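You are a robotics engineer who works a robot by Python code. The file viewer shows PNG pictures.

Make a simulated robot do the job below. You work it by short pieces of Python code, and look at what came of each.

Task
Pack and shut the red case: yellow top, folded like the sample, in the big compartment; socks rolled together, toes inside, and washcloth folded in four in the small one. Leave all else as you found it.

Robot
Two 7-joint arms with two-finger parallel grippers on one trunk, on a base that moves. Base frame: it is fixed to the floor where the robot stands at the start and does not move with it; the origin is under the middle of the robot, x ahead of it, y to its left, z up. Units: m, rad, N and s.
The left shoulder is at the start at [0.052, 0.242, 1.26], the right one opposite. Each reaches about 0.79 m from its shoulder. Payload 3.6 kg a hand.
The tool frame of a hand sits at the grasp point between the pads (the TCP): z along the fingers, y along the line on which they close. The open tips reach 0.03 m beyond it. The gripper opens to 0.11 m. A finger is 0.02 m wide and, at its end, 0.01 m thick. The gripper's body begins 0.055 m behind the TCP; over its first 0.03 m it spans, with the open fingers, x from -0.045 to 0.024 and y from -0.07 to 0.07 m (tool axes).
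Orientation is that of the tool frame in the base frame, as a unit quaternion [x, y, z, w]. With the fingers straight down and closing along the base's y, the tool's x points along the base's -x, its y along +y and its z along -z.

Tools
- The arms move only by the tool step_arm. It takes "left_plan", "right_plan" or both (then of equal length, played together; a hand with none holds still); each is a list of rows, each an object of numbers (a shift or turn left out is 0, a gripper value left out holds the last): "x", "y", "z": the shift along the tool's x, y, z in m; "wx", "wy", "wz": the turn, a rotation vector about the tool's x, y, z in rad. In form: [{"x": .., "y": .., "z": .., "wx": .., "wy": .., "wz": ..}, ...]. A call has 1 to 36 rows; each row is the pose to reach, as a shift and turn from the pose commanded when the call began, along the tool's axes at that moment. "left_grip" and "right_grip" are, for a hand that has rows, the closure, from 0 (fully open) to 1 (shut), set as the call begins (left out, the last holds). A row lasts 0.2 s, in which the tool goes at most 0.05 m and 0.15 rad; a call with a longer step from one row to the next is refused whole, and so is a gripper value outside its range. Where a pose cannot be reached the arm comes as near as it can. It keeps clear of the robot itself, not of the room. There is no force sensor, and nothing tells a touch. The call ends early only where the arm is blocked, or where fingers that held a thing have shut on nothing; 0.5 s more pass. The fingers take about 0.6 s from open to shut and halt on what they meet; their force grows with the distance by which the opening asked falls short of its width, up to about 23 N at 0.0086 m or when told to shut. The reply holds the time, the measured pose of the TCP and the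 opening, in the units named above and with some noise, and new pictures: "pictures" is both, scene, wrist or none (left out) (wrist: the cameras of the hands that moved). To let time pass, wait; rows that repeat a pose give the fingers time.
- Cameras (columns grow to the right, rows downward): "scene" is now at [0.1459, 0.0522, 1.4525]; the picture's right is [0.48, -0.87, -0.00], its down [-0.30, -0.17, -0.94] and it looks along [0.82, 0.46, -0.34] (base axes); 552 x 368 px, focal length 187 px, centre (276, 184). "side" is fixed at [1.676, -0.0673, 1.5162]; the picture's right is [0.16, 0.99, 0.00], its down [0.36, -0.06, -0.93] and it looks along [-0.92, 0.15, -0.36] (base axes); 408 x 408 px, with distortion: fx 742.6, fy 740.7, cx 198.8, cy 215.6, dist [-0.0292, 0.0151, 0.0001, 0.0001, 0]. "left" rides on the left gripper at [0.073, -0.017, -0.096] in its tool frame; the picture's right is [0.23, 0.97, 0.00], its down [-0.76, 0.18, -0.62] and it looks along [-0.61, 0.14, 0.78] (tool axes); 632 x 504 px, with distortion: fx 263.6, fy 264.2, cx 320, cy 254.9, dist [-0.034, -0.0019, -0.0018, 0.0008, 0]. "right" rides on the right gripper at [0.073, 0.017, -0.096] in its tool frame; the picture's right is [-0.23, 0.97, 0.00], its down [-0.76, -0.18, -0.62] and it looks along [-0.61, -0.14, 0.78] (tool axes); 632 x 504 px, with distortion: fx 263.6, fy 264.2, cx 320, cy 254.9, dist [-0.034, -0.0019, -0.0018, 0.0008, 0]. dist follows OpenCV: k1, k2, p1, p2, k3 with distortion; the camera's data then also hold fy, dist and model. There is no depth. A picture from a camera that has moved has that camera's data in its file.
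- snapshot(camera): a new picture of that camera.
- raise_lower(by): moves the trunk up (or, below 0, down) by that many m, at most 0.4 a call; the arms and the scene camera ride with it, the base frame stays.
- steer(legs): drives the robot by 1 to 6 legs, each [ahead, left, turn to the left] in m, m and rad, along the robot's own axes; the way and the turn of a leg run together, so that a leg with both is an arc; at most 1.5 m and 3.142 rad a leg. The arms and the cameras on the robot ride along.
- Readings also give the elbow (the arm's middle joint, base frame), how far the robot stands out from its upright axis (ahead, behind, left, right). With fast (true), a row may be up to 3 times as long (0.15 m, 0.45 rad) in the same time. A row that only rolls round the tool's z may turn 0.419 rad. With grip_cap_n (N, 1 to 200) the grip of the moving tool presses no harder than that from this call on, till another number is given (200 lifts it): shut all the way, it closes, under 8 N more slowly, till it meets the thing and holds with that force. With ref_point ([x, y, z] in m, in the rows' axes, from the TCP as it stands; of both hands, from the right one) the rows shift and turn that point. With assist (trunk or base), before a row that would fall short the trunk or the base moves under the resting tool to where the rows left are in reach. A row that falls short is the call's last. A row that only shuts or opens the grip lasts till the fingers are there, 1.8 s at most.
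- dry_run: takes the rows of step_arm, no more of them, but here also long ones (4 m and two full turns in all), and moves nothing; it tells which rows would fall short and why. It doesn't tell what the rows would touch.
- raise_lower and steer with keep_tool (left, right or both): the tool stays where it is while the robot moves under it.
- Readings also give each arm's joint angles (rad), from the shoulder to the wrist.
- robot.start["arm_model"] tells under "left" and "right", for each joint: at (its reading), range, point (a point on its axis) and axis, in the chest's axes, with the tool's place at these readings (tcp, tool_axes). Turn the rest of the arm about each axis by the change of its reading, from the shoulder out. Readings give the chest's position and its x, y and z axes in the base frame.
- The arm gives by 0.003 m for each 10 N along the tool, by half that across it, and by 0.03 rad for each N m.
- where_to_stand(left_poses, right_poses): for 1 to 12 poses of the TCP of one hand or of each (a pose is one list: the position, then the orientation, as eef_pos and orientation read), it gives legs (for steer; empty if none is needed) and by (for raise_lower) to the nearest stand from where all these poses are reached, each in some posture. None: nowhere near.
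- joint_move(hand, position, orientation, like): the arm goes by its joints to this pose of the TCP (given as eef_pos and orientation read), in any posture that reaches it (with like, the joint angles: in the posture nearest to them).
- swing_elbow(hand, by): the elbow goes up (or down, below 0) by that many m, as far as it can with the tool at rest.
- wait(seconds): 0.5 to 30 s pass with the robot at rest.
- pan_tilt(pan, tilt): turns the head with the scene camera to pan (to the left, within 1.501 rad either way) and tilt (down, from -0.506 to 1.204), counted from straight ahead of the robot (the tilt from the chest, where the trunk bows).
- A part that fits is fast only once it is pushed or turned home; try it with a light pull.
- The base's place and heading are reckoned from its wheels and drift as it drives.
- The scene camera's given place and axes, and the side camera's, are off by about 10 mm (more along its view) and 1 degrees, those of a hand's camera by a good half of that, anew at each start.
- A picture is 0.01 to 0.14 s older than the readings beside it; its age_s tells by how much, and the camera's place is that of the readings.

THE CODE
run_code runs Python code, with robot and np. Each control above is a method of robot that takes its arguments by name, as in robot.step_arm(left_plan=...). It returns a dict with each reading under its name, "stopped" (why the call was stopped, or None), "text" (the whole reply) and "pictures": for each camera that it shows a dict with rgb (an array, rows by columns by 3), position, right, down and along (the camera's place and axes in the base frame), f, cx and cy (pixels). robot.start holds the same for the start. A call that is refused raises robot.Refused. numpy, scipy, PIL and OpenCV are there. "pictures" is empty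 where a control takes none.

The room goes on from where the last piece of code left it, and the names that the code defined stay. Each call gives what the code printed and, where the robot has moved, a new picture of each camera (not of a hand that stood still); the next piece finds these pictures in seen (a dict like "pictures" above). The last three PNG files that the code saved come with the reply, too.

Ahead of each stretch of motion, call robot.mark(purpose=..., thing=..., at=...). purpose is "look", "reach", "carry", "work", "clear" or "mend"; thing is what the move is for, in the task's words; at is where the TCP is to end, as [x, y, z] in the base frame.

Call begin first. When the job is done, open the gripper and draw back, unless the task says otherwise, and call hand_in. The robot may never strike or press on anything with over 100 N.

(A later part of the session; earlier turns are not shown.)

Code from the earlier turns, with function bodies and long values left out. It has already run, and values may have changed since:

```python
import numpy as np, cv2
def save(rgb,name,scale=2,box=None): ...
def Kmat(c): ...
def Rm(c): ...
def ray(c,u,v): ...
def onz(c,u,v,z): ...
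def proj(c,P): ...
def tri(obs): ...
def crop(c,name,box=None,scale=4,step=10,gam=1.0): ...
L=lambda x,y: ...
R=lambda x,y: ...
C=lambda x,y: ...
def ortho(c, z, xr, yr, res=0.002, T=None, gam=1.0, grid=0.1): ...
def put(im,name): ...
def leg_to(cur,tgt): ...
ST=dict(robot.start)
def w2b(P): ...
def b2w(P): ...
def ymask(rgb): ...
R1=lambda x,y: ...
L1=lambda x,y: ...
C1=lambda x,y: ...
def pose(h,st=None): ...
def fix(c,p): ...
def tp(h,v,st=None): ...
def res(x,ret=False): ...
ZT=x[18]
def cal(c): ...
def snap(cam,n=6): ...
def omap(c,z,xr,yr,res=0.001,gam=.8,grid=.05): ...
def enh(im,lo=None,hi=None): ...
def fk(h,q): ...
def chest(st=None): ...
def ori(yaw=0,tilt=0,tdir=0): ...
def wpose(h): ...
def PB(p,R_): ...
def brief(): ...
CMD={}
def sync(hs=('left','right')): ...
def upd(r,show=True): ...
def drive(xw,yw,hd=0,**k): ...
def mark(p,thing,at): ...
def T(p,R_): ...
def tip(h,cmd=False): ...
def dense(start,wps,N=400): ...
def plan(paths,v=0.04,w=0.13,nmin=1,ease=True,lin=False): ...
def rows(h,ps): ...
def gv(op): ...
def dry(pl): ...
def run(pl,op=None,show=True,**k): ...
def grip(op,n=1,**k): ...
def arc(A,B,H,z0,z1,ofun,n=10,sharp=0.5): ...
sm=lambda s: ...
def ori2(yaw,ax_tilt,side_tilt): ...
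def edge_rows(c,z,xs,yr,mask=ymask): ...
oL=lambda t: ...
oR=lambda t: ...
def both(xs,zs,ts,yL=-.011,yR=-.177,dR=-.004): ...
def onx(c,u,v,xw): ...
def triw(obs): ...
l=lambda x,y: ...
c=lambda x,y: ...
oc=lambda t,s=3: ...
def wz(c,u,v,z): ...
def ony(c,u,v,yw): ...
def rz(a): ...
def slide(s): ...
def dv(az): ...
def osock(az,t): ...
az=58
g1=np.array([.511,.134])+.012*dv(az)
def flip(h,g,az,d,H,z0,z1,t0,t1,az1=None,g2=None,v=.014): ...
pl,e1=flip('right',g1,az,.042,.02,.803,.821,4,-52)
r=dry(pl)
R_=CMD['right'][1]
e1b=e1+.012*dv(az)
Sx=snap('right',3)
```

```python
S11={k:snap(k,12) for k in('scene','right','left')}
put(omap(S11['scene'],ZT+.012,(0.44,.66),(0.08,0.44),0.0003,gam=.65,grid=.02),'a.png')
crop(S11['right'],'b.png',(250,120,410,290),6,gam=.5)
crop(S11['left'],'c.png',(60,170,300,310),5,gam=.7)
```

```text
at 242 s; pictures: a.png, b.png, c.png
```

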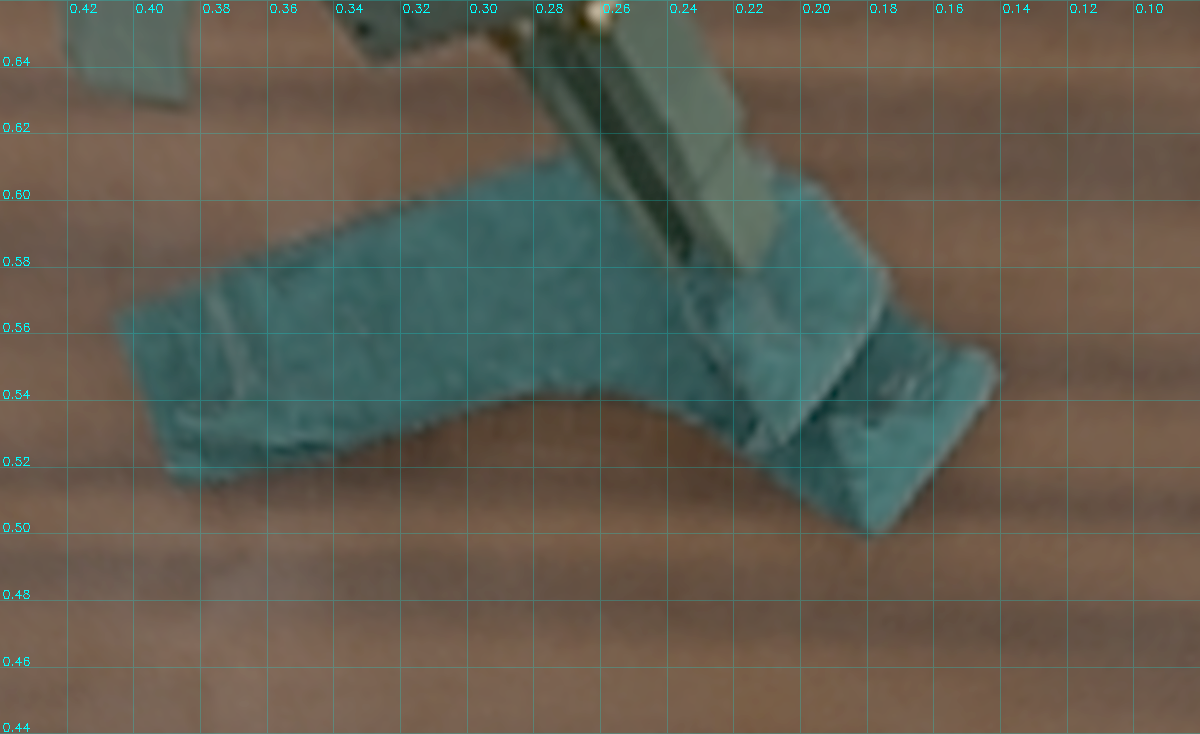

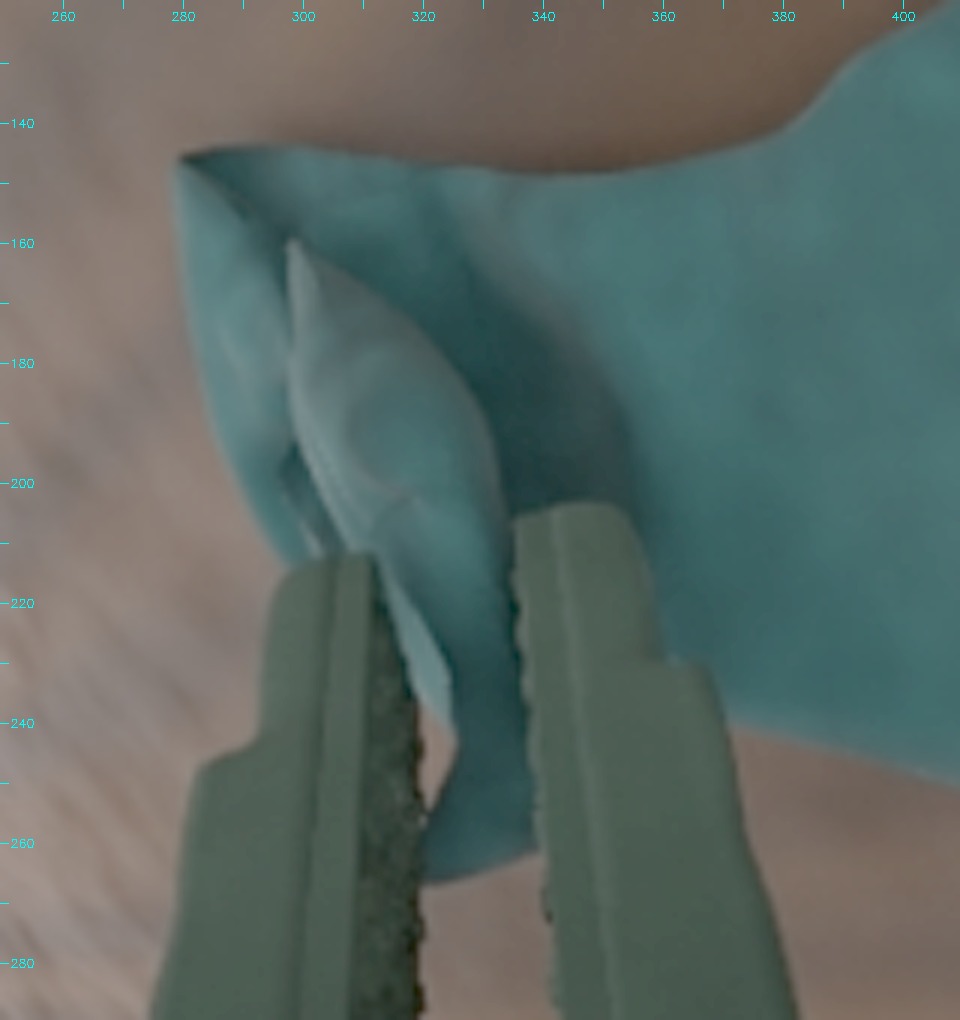

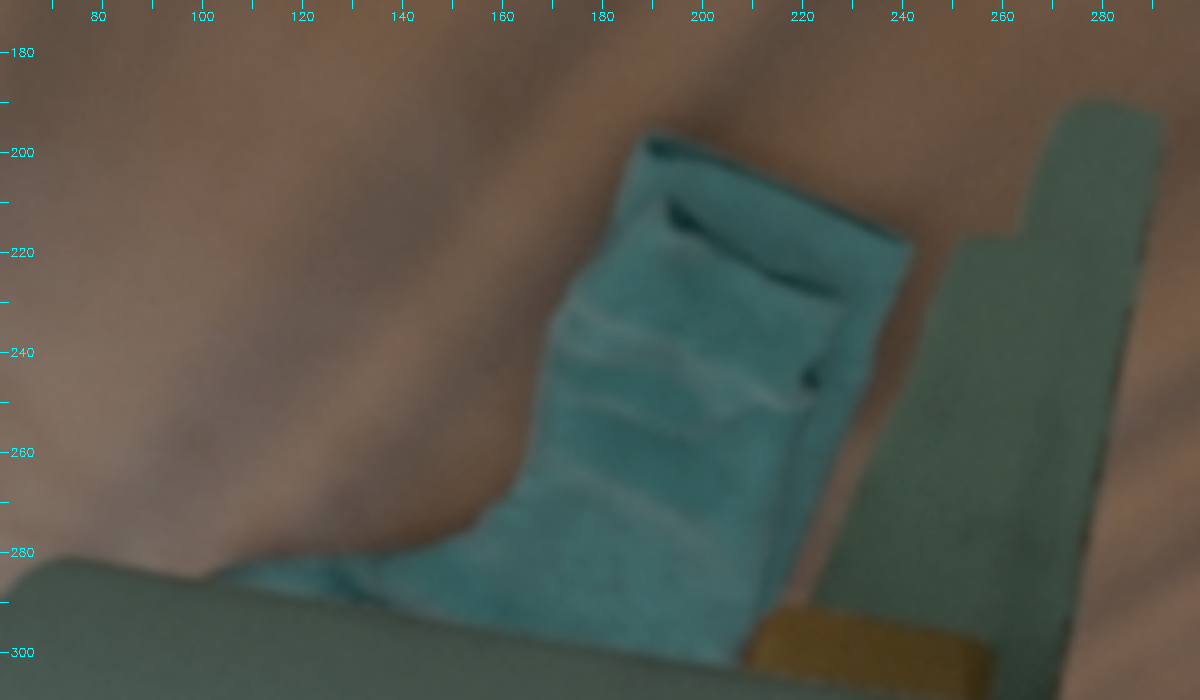

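```python
mark('mend','socks toes',[.535,.172,.85])
grip({'right':0},1,show=False)
e=np.array([.525,.158])+.017*dv(az)
pl=plan({'right':[T([.548,.194,.846],osock(az,-38)),T([*e,.836],osock(az,-40)),T([*(e+.003*dv(az)),.828],osock(az,-44))]},v=.014)
run(pl)
Sx=snap('right',3); crop(Sx,'a.png',(200,100,440,320),4,gam=.55)
put(omap(snap('scene',8),ZT+.012,(0.44,.66),(0.08,0.44),0.0003,gam=.65,grid=.02),'b.png')
```

```text
l [0.5703 0.5302 0.96  ] z[ 0. -0. -1.] y[0.82 0.57 0.  ] op 0.0304 q[ 1.82  1.16 -1.4   2.19  2.41 -2.12  0.95]
r [0.5468 0.1925 0.8491] z[-0.37 -0.59 -0.72] y[ 0.39  0.61 -0.69] op 0.0038 q[ 1.87 -0.11 -2.05  1.28 -2.13  2.4  -2.31]
t 248.8 base [0.1128 0.3075] hd -0.141 chest [0.1943 0.2939 1.1024] bow -0.234 stopped None
right tip [0.5358 0.1749 0.8274] err mm [ 0.2 -0.1 -0.5] rot 0.007
at 249 s; pictures: scene, right, side, a.png, b.png
```

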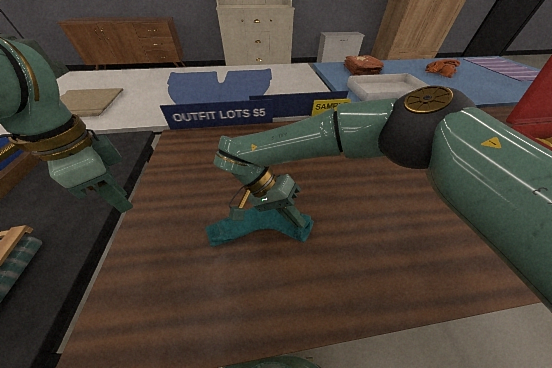

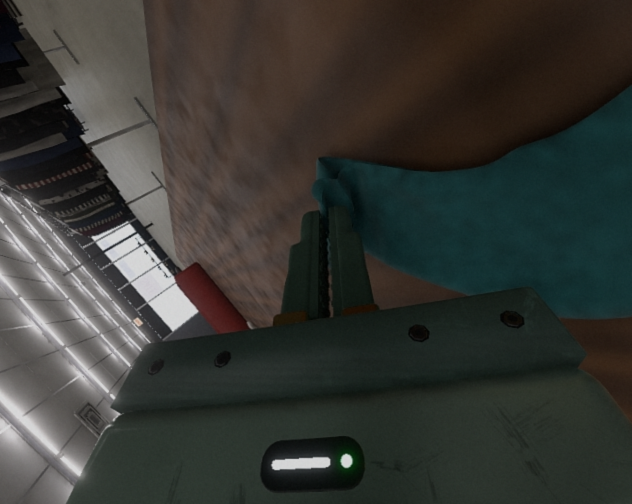

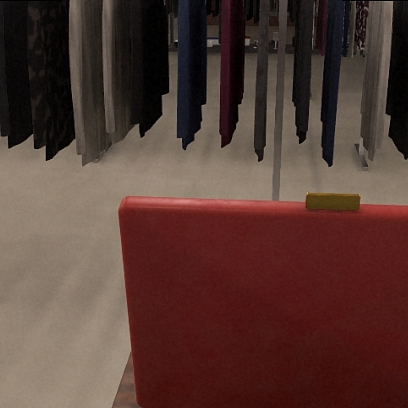

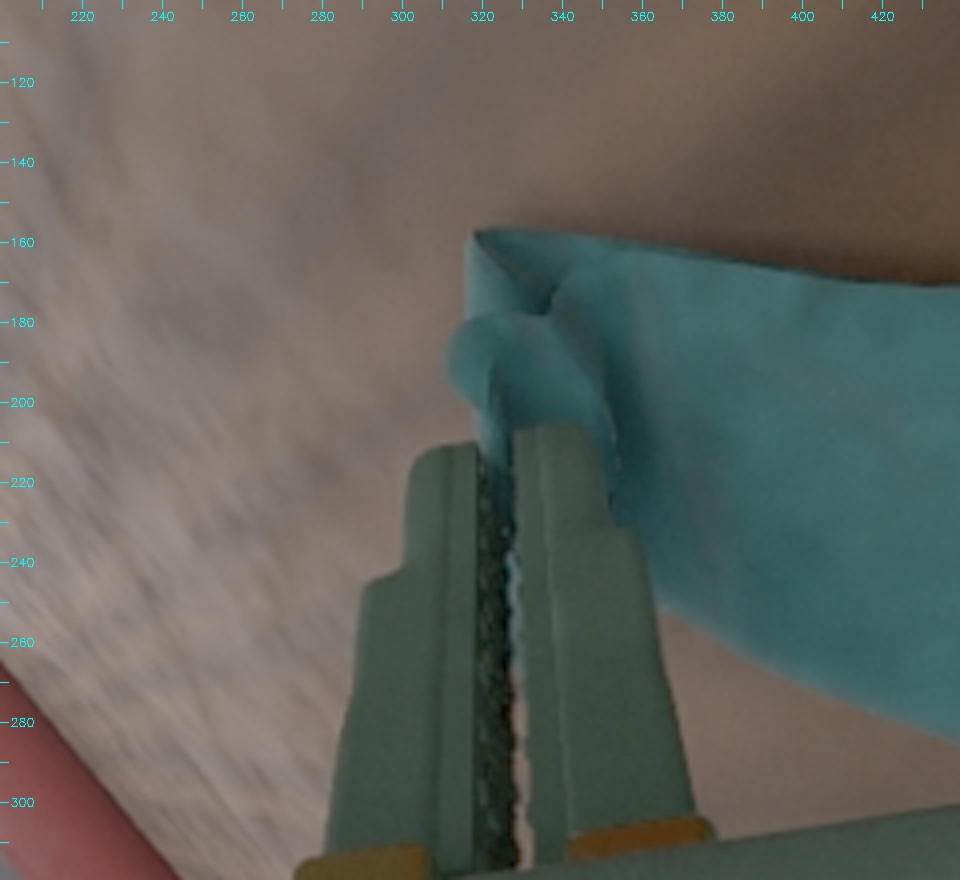

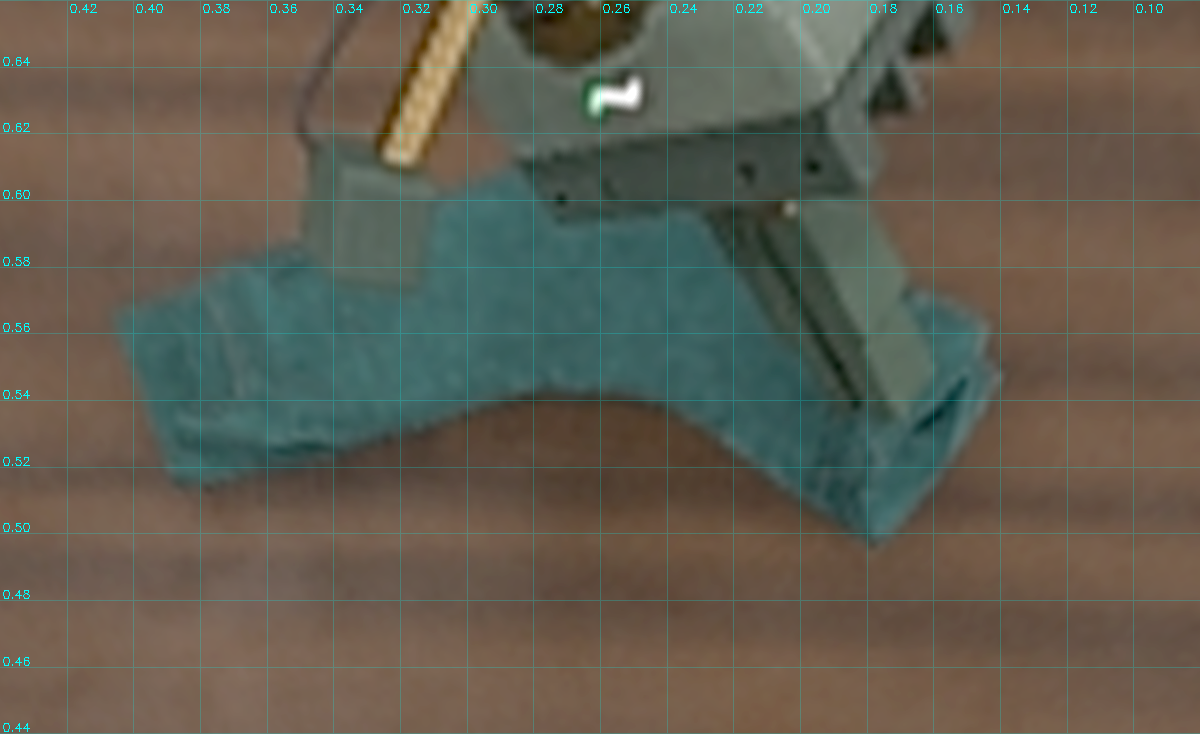

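```python
mark('reach','socks',[.528,.163,.89])
grip({'right':.03},1,show=False)
pl=plan({'right':[T([*(e+.02*dv(az)),.842],osock(az,-42)),T([*(e+.022*dv(az)),.868],osock(az,-25)),T([*(e-.01*dv(az)),.865],osock(az,4))]},v=.025)
run(pl,{'right':.04})
S={k:snap(k,6) for k in('right','scene')}
crop(S['right'],'a.png',(220,60,520,260),4,gam=.55)
put(omap(S['right'],ZT+.014,(0.46,.64),(0.10,0.32),0.0002,gam=.55,grid=.02),'b.png')
```

```text
l [0.5702 0.5303 0.9599] z[ 0. -0. -1.] y[0.82 0.57 0.  ] op 0.0304 q[ 1.82  1.16 -1.4   2.19  2.41 -2.12  0.95]
r [0.5276 0.1615 0.8944] z[ 0.04  0.06 -1.  ] y[0.53 0.84 0.07] op 0.0397 q[ 1.69  0.56 -1.49  2.08 -2.29  1.91 -1.82]
t 251.8 base [0.1127 0.3076] hd -0.141 chest [0.1944 0.294  1.1023] bow -0.234 stopped None
right tip [0.5288 0.1633 0.8645] err mm [-0.  -0.7 -0.5] rot 0.006
at 252 s; pictures: scene, right, side, a.png, b.png
```

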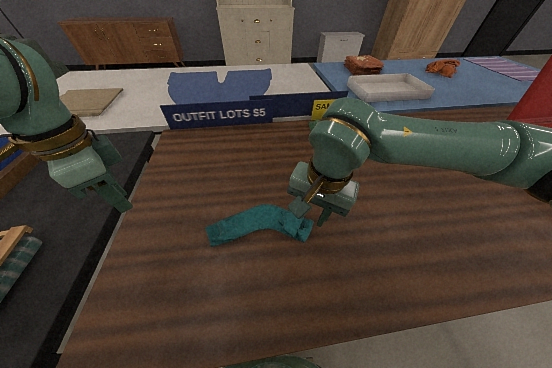

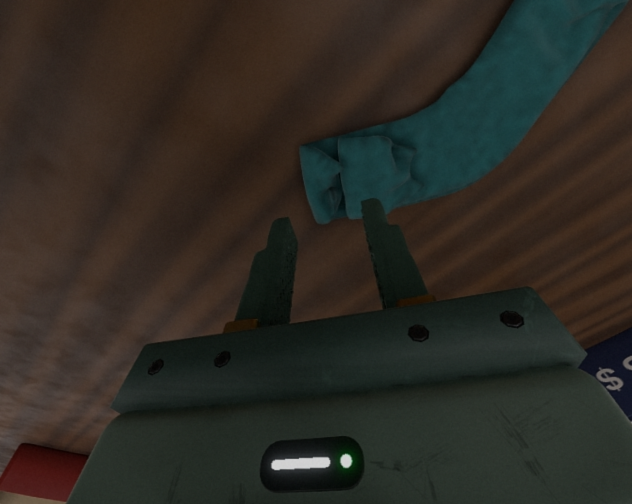

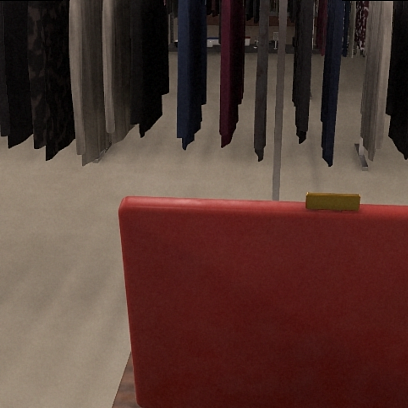

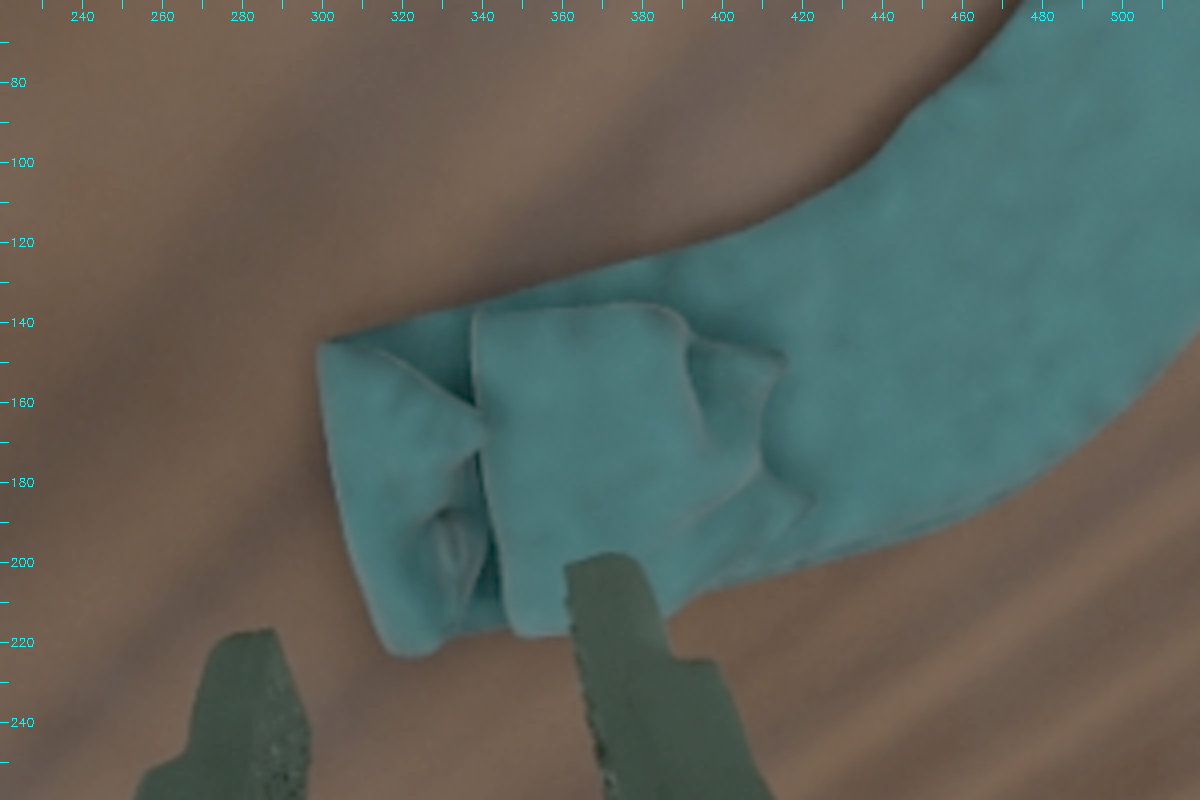

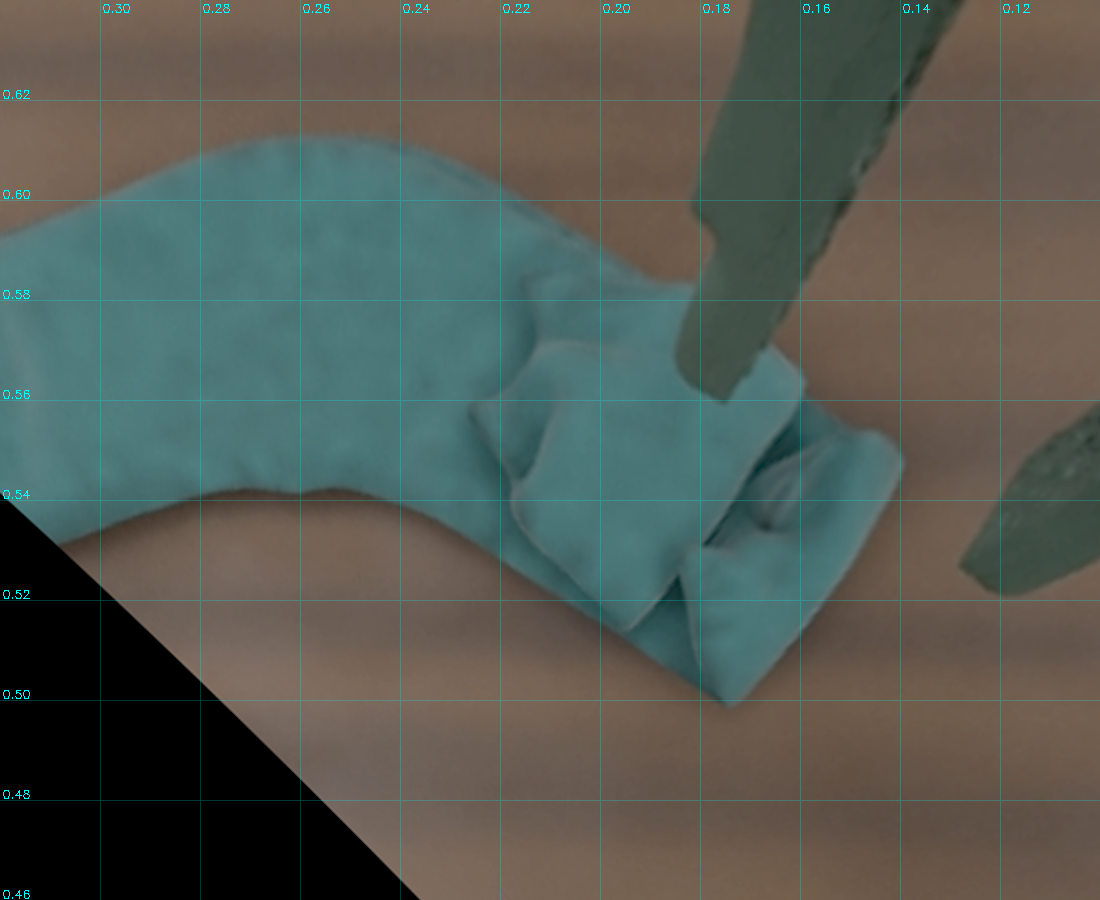

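```python
az=56; g2=np.array([.5245,.157])+.004*dv(az)
mark('work','socks',[*g2,.83])
run(plan({'right':[T([*g2,.83],osock(az,6)),T([*g2,.7995],osock(az,6))]},v=.016),{'right':.026})
grip({'right':0},2)
Sx=snap('right',3); crop(Sx,'a.png',(220,120,460,320),4,gam=.55)
if ST['right_opening']>.002:
    pl,e2=flip('right',g2,az,.032,.012,.803,.824,6,-45)
    run(pl)
    Sx=snap('right',3); crop(Sx,'b.png',(220,120,460,320),4,gam=.55)
    put(omap(snap('scene',8),ZT+.012,(0.44,.66),(0.08,0.44),0.0003,gam=.65,grid=.02),'c.png')
```

```text
l [0.5696 0.5299 0.9604] z[ 0.01 -0.   -1.  ] y[0.82 0.57 0.  ] op 0.0304 q[ 1.82  1.16 -1.4   2.19  2.4  -2.12  0.95]
r [0.5251 0.1578 0.8317] z[ 0.06  0.09 -0.99] y[0.55 0.83 0.11] op 0.0256 q[ 1.53  0.6  -1.53  2.08 -2.42  1.78 -1.76]
t 253.3 base [0.1128 0.3075] hd -0.141 chest [0.1933 0.2939 1.1034] bow -0.232 stopped None
right tip [0.5271 0.1604 0.8019] err mm [0.2 0.  2.4] rot 0.006
l [0.5697 0.5302 0.9599] z[ 0. -0. -1.] y[0.82 0.57 0.  ] op 0.0304 q[ 1.82  1.16 -1.4   2.19  2.4  -2.12  0.95]
r [0.5258 0.1587 0.8325] z[ 0.07  0.1  -0.99] y[0.56 0.82 0.12] op 0.0044 q[ 1.53  0.6  -1.53  2.08 -2.42  1.78 -1.76]
t 254.1 base [0.1127 0.3076] hd -0.141 chest [0.1936 0.2942 1.1032] bow -0.233 stopped None
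right tip [0.5278 0.1616 0.8027] err mm [0.9 1.  3.2] rot 0.012
l [0.5702 0.5299 0.96  ] z[ 0. -0. -1.] y[0.82 0.57 0.  ] op 0.0304 q[ 1.82  1.16 -1.4   2.19  2.4  -2.12  0.95]
r [0.5568 0.2051 0.8449] z[-0.4  -0.59 -0.7 ] y[ 0.39  0.58 -0.71] op 0.0038 q[ 1.86 -0.19 -2.1   1.14 -2.1   2.43 -2.38]
t 256.3 base [0.1128 0.3075] hd -0.141 chest [0.1941 0.294  1.1032] bow -0.233 stopped None
right tip [0.5448 0.1875 0.8238] err mm [ 0.3  0.6 -0.3] rot 0.005
at 256 s; pictures: scene, right, side, a.png, b.png, c.png
```

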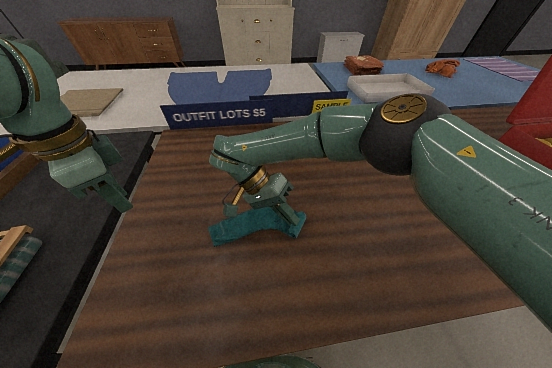

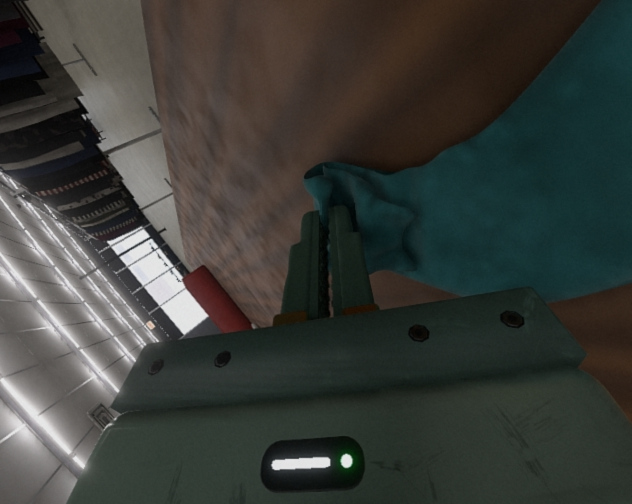

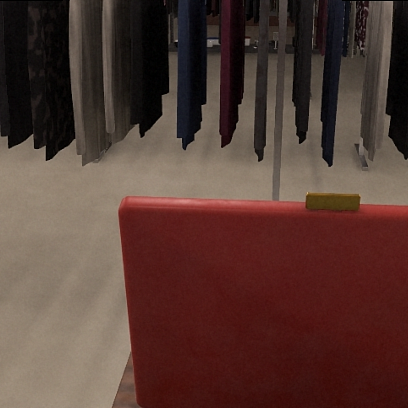

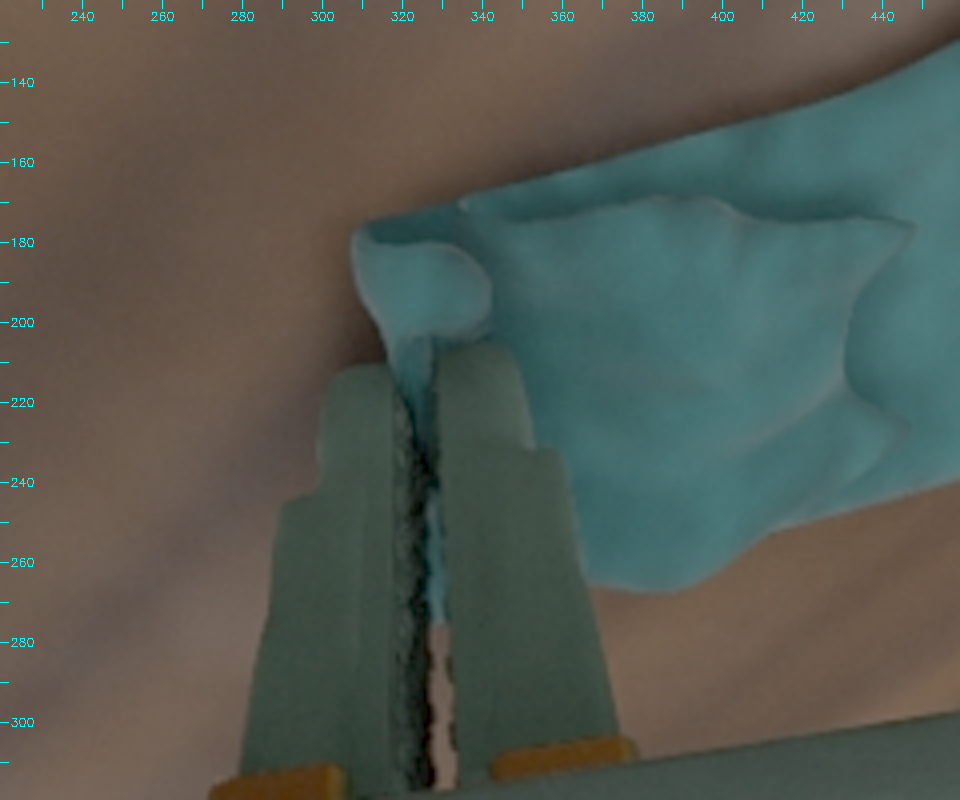

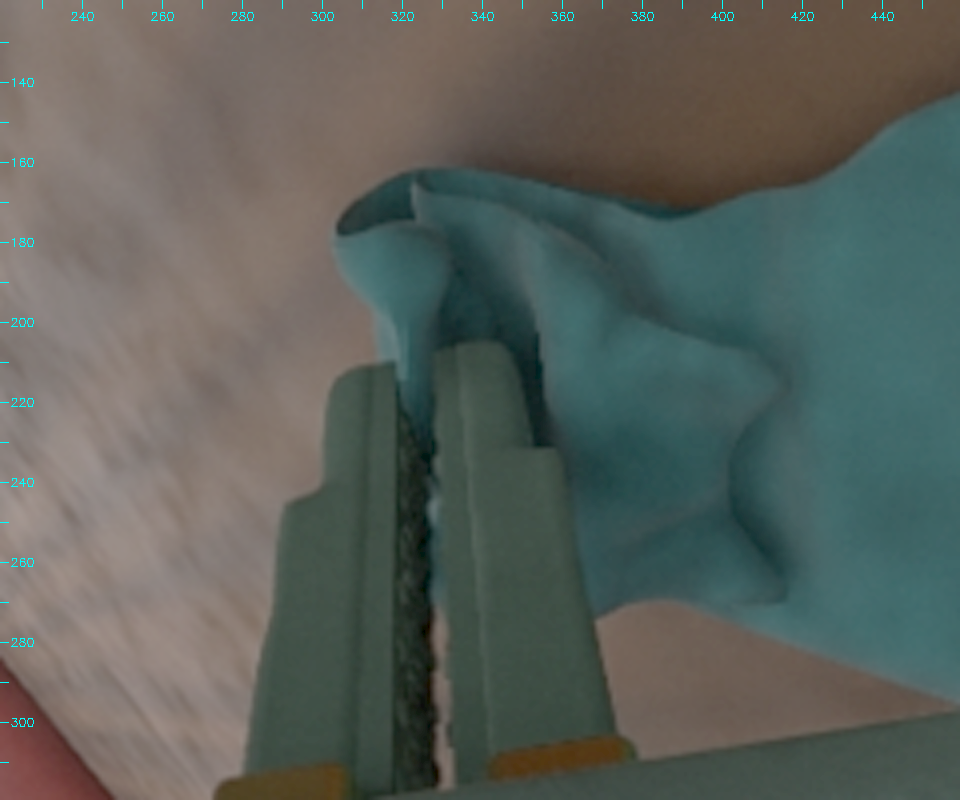

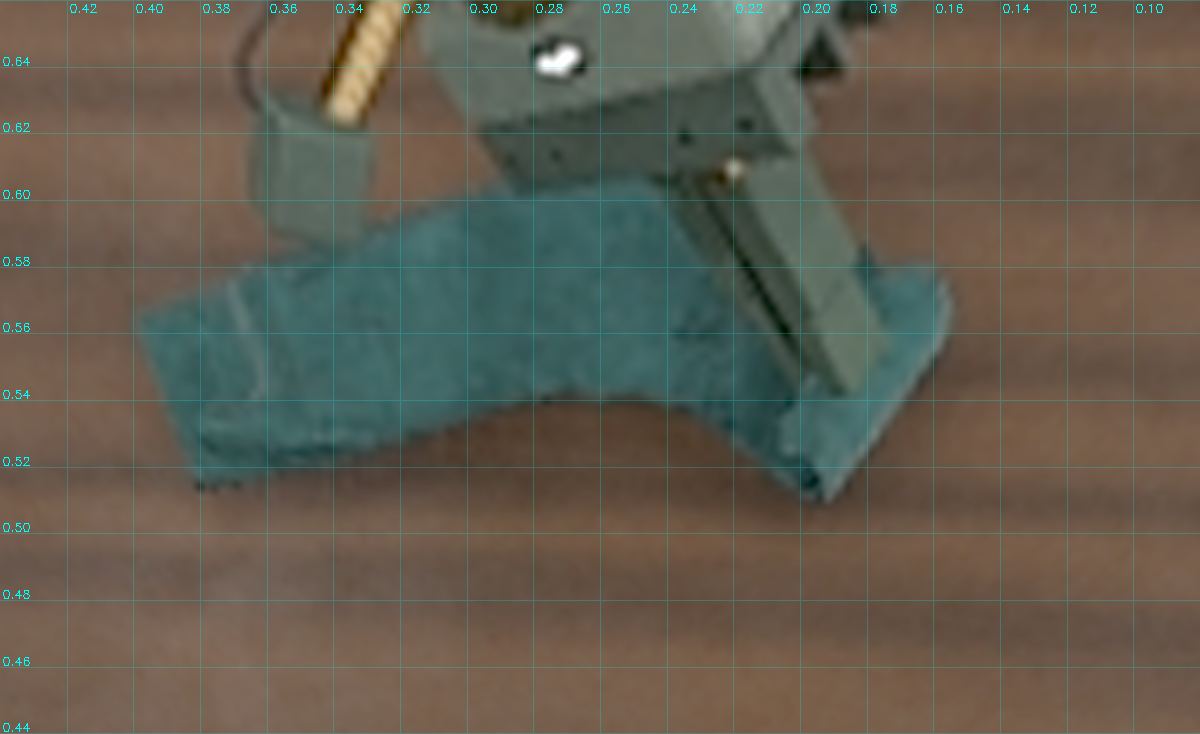

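```python
def release_back(e,az,az1,back,op=.03,op2=.04,t=-45,z=.824,zh=.868):
    mark('reach','socks',[*back,zh+.03])
    run(plan({'right':[T([*(e+.003*dv(az)),z+.005],osock(az,t))]}),{'right':op},show=False)
    pl=plan({'right':[T([*(e+.02*dv(az)),z+.02],osock(az,t+3)),T([*(e+.02*dv(az)),zh+.004],osock((az+az1)/2,t/2)),T([*back,zh],osock(az1,6))]},v=.025)
    run(pl,{'right':op2})
    S={k:snap(k,6) for k in('right','scene')}
    crop(S['right'],'a.png',(220,60,520,280),4,gam=.55)
    put(omap(S['right'],ZT+.016,(0.46,.66),(0.12,0.40),0.00024,gam=.55,grid=.02),'b.png')
    return S
S=release_back(e2,az,60,np.array([.542,.18]))
```

```text
l [0.5702 0.5302 0.9598] z[ 0. -0. -1.] y[0.82 0.57 0.  ] op 0.0304 q[ 1.82  1.16 -1.4   2.19  2.4  -2.12  0.95]
r [0.5403 0.1768 0.8978] z[ 0.05  0.09 -0.99] y[0.5  0.86 0.11] op 0.0397 q[ 1.67  0.52 -1.46  2.03 -2.3   1.9  -1.87]
t 259.5 base [0.1127 0.3076] hd -0.141 chest [0.1941 0.2941 1.1033] bow -0.233 stopped None
right tip [0.5418 0.1797 0.868 ] err mm [-0.1 -0.4 -0. ] rot 0.004
at 259 s; pictures: scene, right, side, a.png, b.png
```

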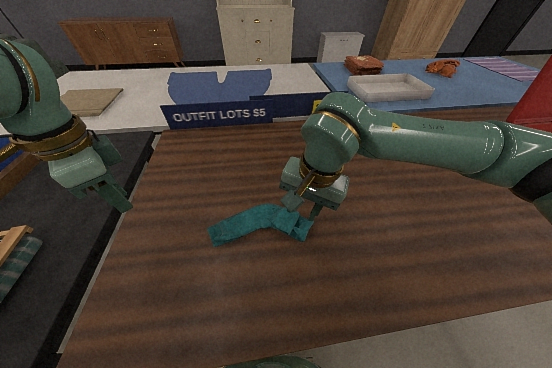

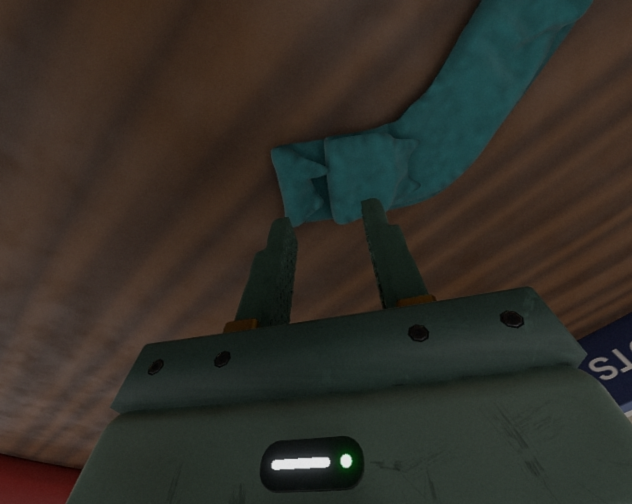

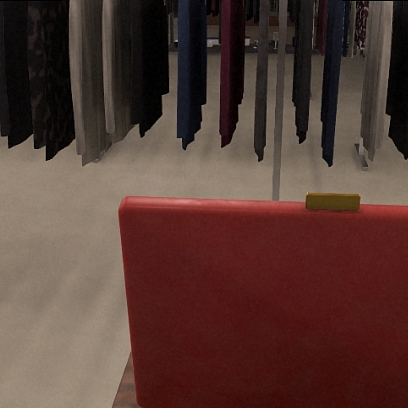

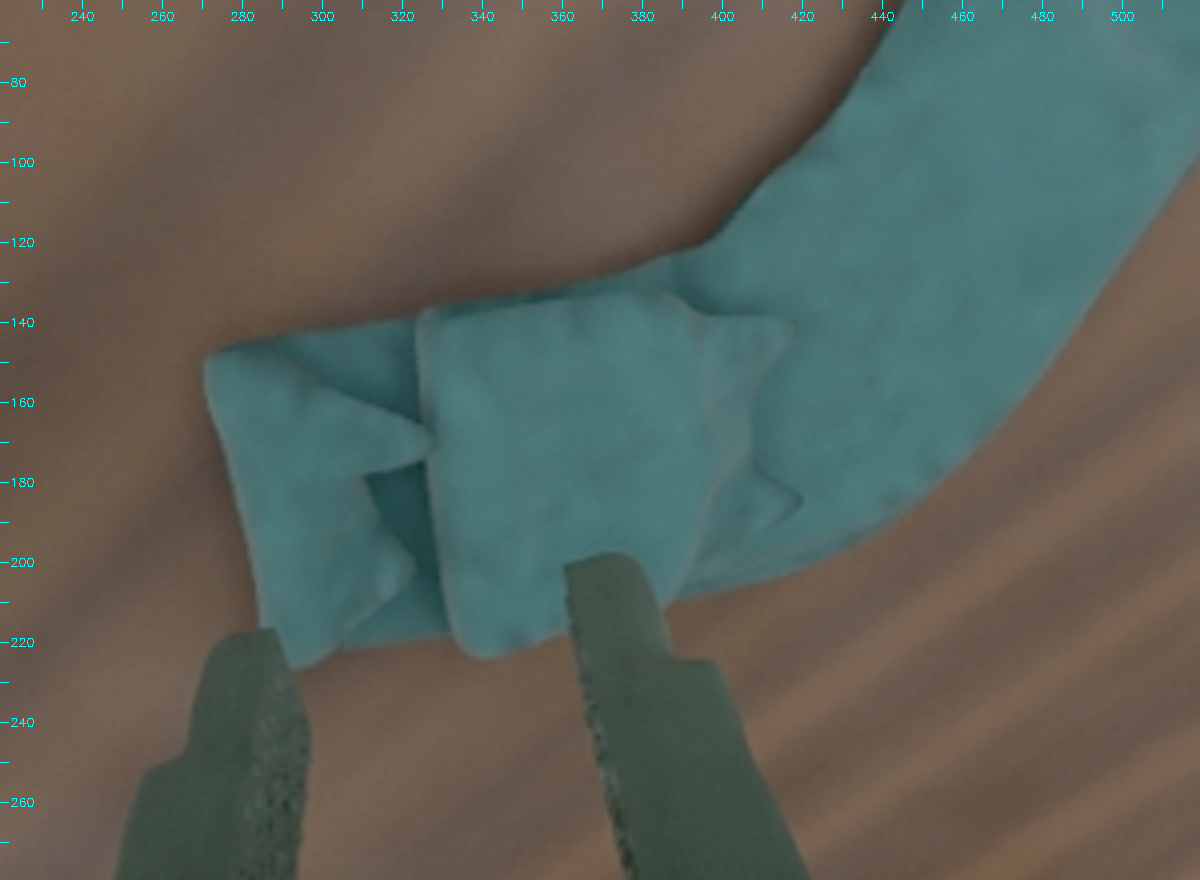

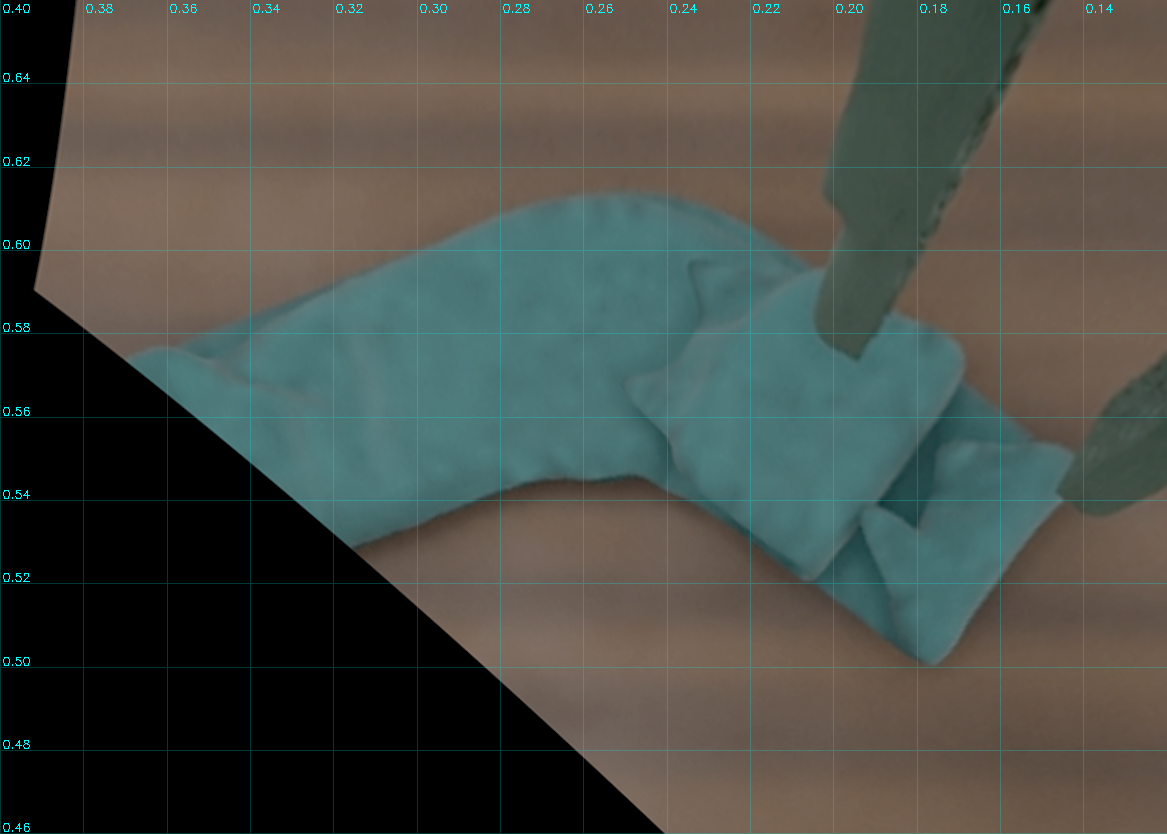

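```python
cs=snap('scene',4); cr=snap('right',4); cd=snap('side',4)
put(omap(cr,ZT+0.005,(0.42,0.72),(0.05,0.45),0.0005),'m_r.png')
put(omap(cs,ZT+0.005,(0.40,0.72),(0.0,0.5),0.0007),'m_s.png')
from PIL import Image
Image.fromarray(cr['rgb'].astype(np.uint8)).resize((1264,1008),Image.LANCZOS).save('r.png')
brief()
```

```text
l [0.5702 0.5302 0.9598] z[ 0. -0. -1.] y[0.82 0.57 0.  ] op 0.0304 q[ 1.82  1.16 -1.4   2.19  2.4  -2.12  0.95]
r [0.5403 0.1768 0.8978] z[ 0.05  0.09 -0.99] y[0.5  0.86 0.11] op 0.0397 q[ 1.67  0.52 -1.46  2.03 -2.3   1.9  -1.87]
t 259.5 base [0.1127 0.3076] hd -0.141 chest [0.1941 0.2941 1.1033] bow -0.233 stopped None
at 259 s; pictures: m_r.png, m_s.png, r.png
```

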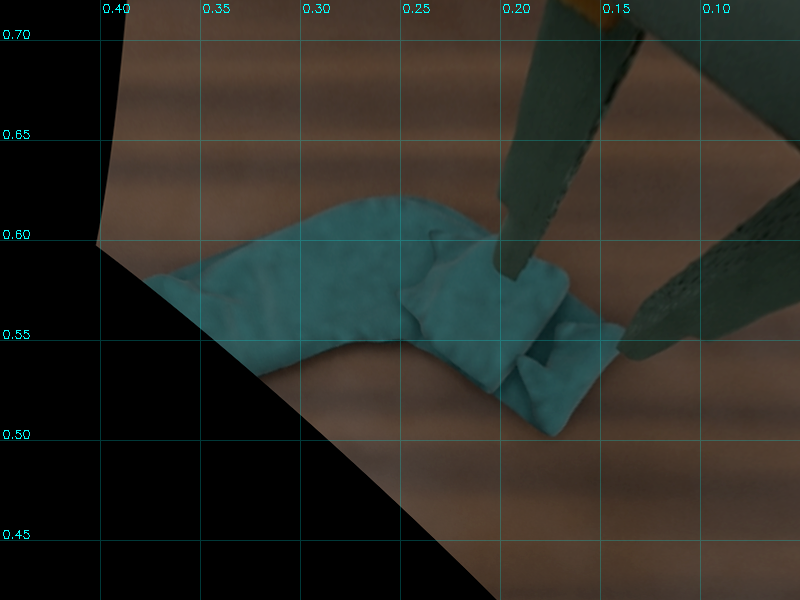

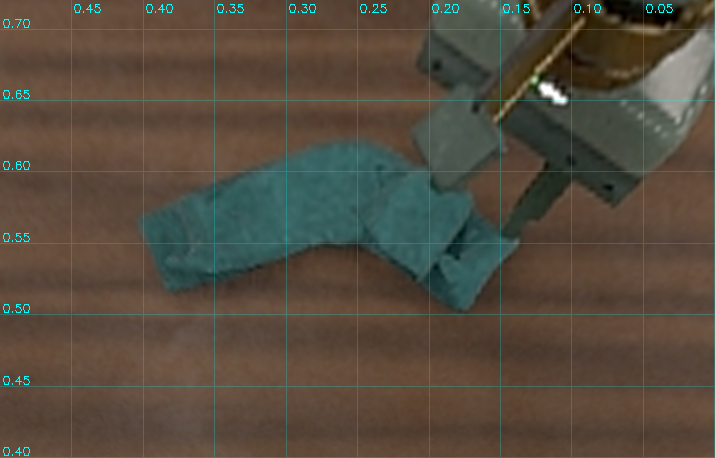

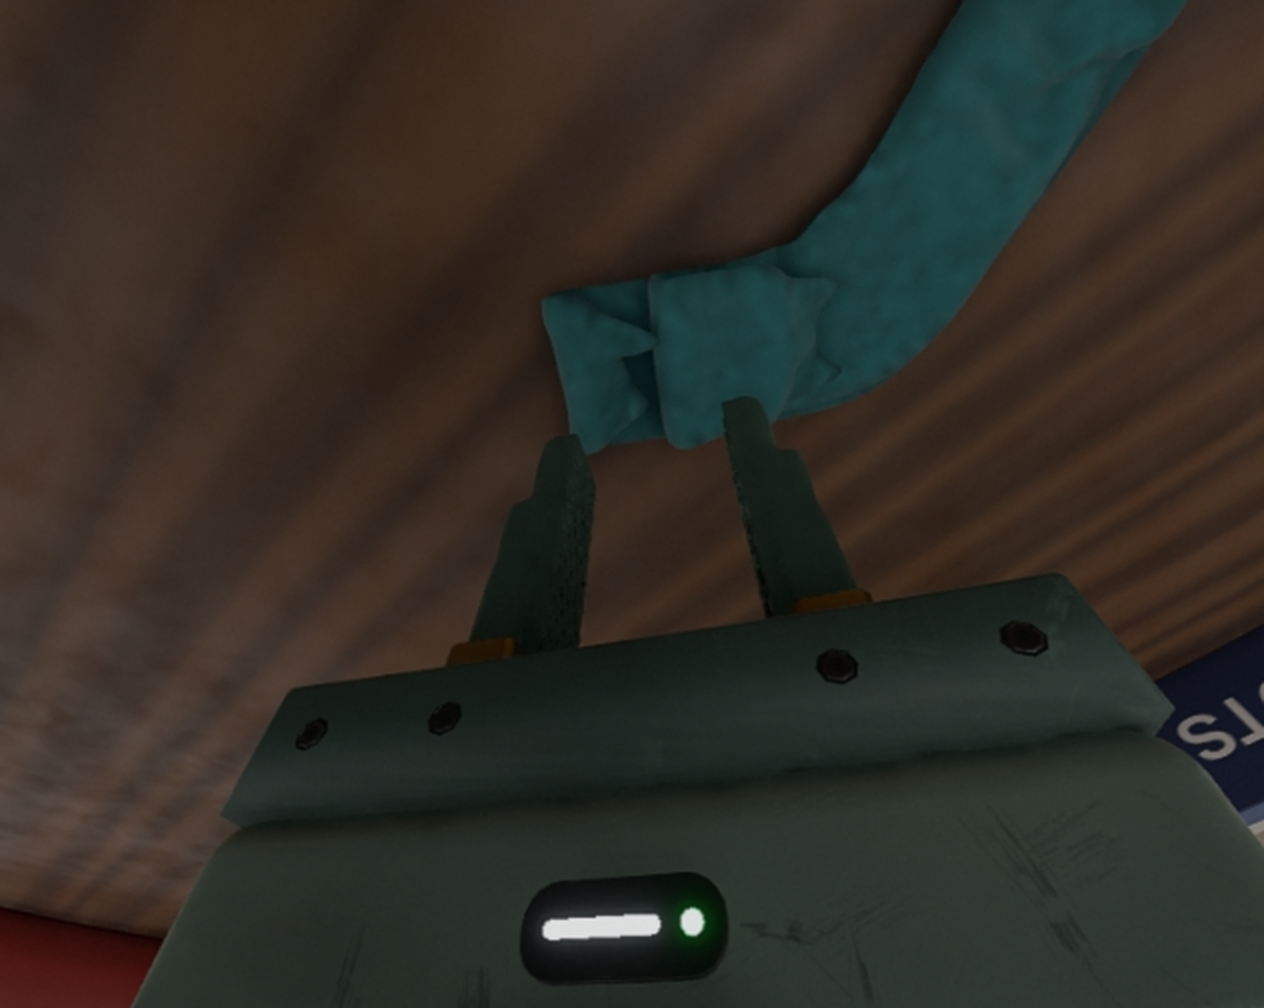

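```python
az=56
g=np.array([0.529,0.156])+0.004*dv(az)
mark('reach','socks',[*g,0.83])
pl=plan({'right':[T([*g,0.83],osock(az,5)),T([*g,0.7995],osock(az,5))]},v=.02)
run(pl,{'right':0.032})
grip({'right':0.0})
op=ST['right opening'] if 'right opening' in ST else None
c=snap('right',4); crop(c,'a.png',(220,100,520,320),4,gam=.55)
print([k for k in ST.keys()])
```

```text
l [0.5696 0.5301 0.9604] z[ 0.01 -0.   -1.  ] y[0.82 0.57 0.  ] op 0.0304 q[ 1.82  1.16 -1.4   2.19  2.4  -2.12  0.95]
r [0.5296 0.1573 0.8316] z[ 0.06  0.08 -1.  ] y[0.56 0.83 0.09] op 0.0317 q[ 1.54  0.58 -1.54  2.06 -2.41  1.79 -1.77]
t 260.8 base [0.1127 0.3076] hd -0.141 chest [0.1931 0.2939 1.1031] bow -0.232 stopped None
right tip [0.5313 0.1596 0.8017] err mm [-0.2  0.1  2.2] rot 0.008
l [0.5698 0.5303 0.9599] z[ 0. -0. -1.] y[0.82 0.57 0.  ] op 0.0304 q[ 1.82  1.16 -1.4   2.19  2.4  -2.12  0.95]
r [0.5299 0.1575 0.8326] z[ 0.05  0.08 -1.  ] y[0.56 0.83 0.1 ] op 0.0038 q[ 1.54  0.58 -1.54  2.06 -2.4   1.79 -1.78]
t 261.3 base [0.1127 0.3076] hd -0.141 chest [0.1935 0.294  1.103 ] bow -0.233 stopped None
right tip [0.5313 0.1599 0.8027] err mm [0.1 0.3 3.2] rot 0.011
['stopped', 't', 'left_eef_pos', 'left_orientation', 'left_opening', 'left_joint angles', 'left_elbow', 'right_eef_pos', 'right_orientation', 'right_opening', 'right_joint angles', 'right_elbow', 'trunk travel left (down, up)', 'robot x, y, heading', 'stands out', 'chest position', 'chest axes', 'head pan, tilt', 'taken', "left joints allow a turn about the tool's z of", "right joints allow a turn about the tool's z of", 'left hand out of reach, approached as far as the arm can', 'right hand out of reach, approached as far as the arm can']
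at 261 s; pictures: scene, right, side, a.png
```

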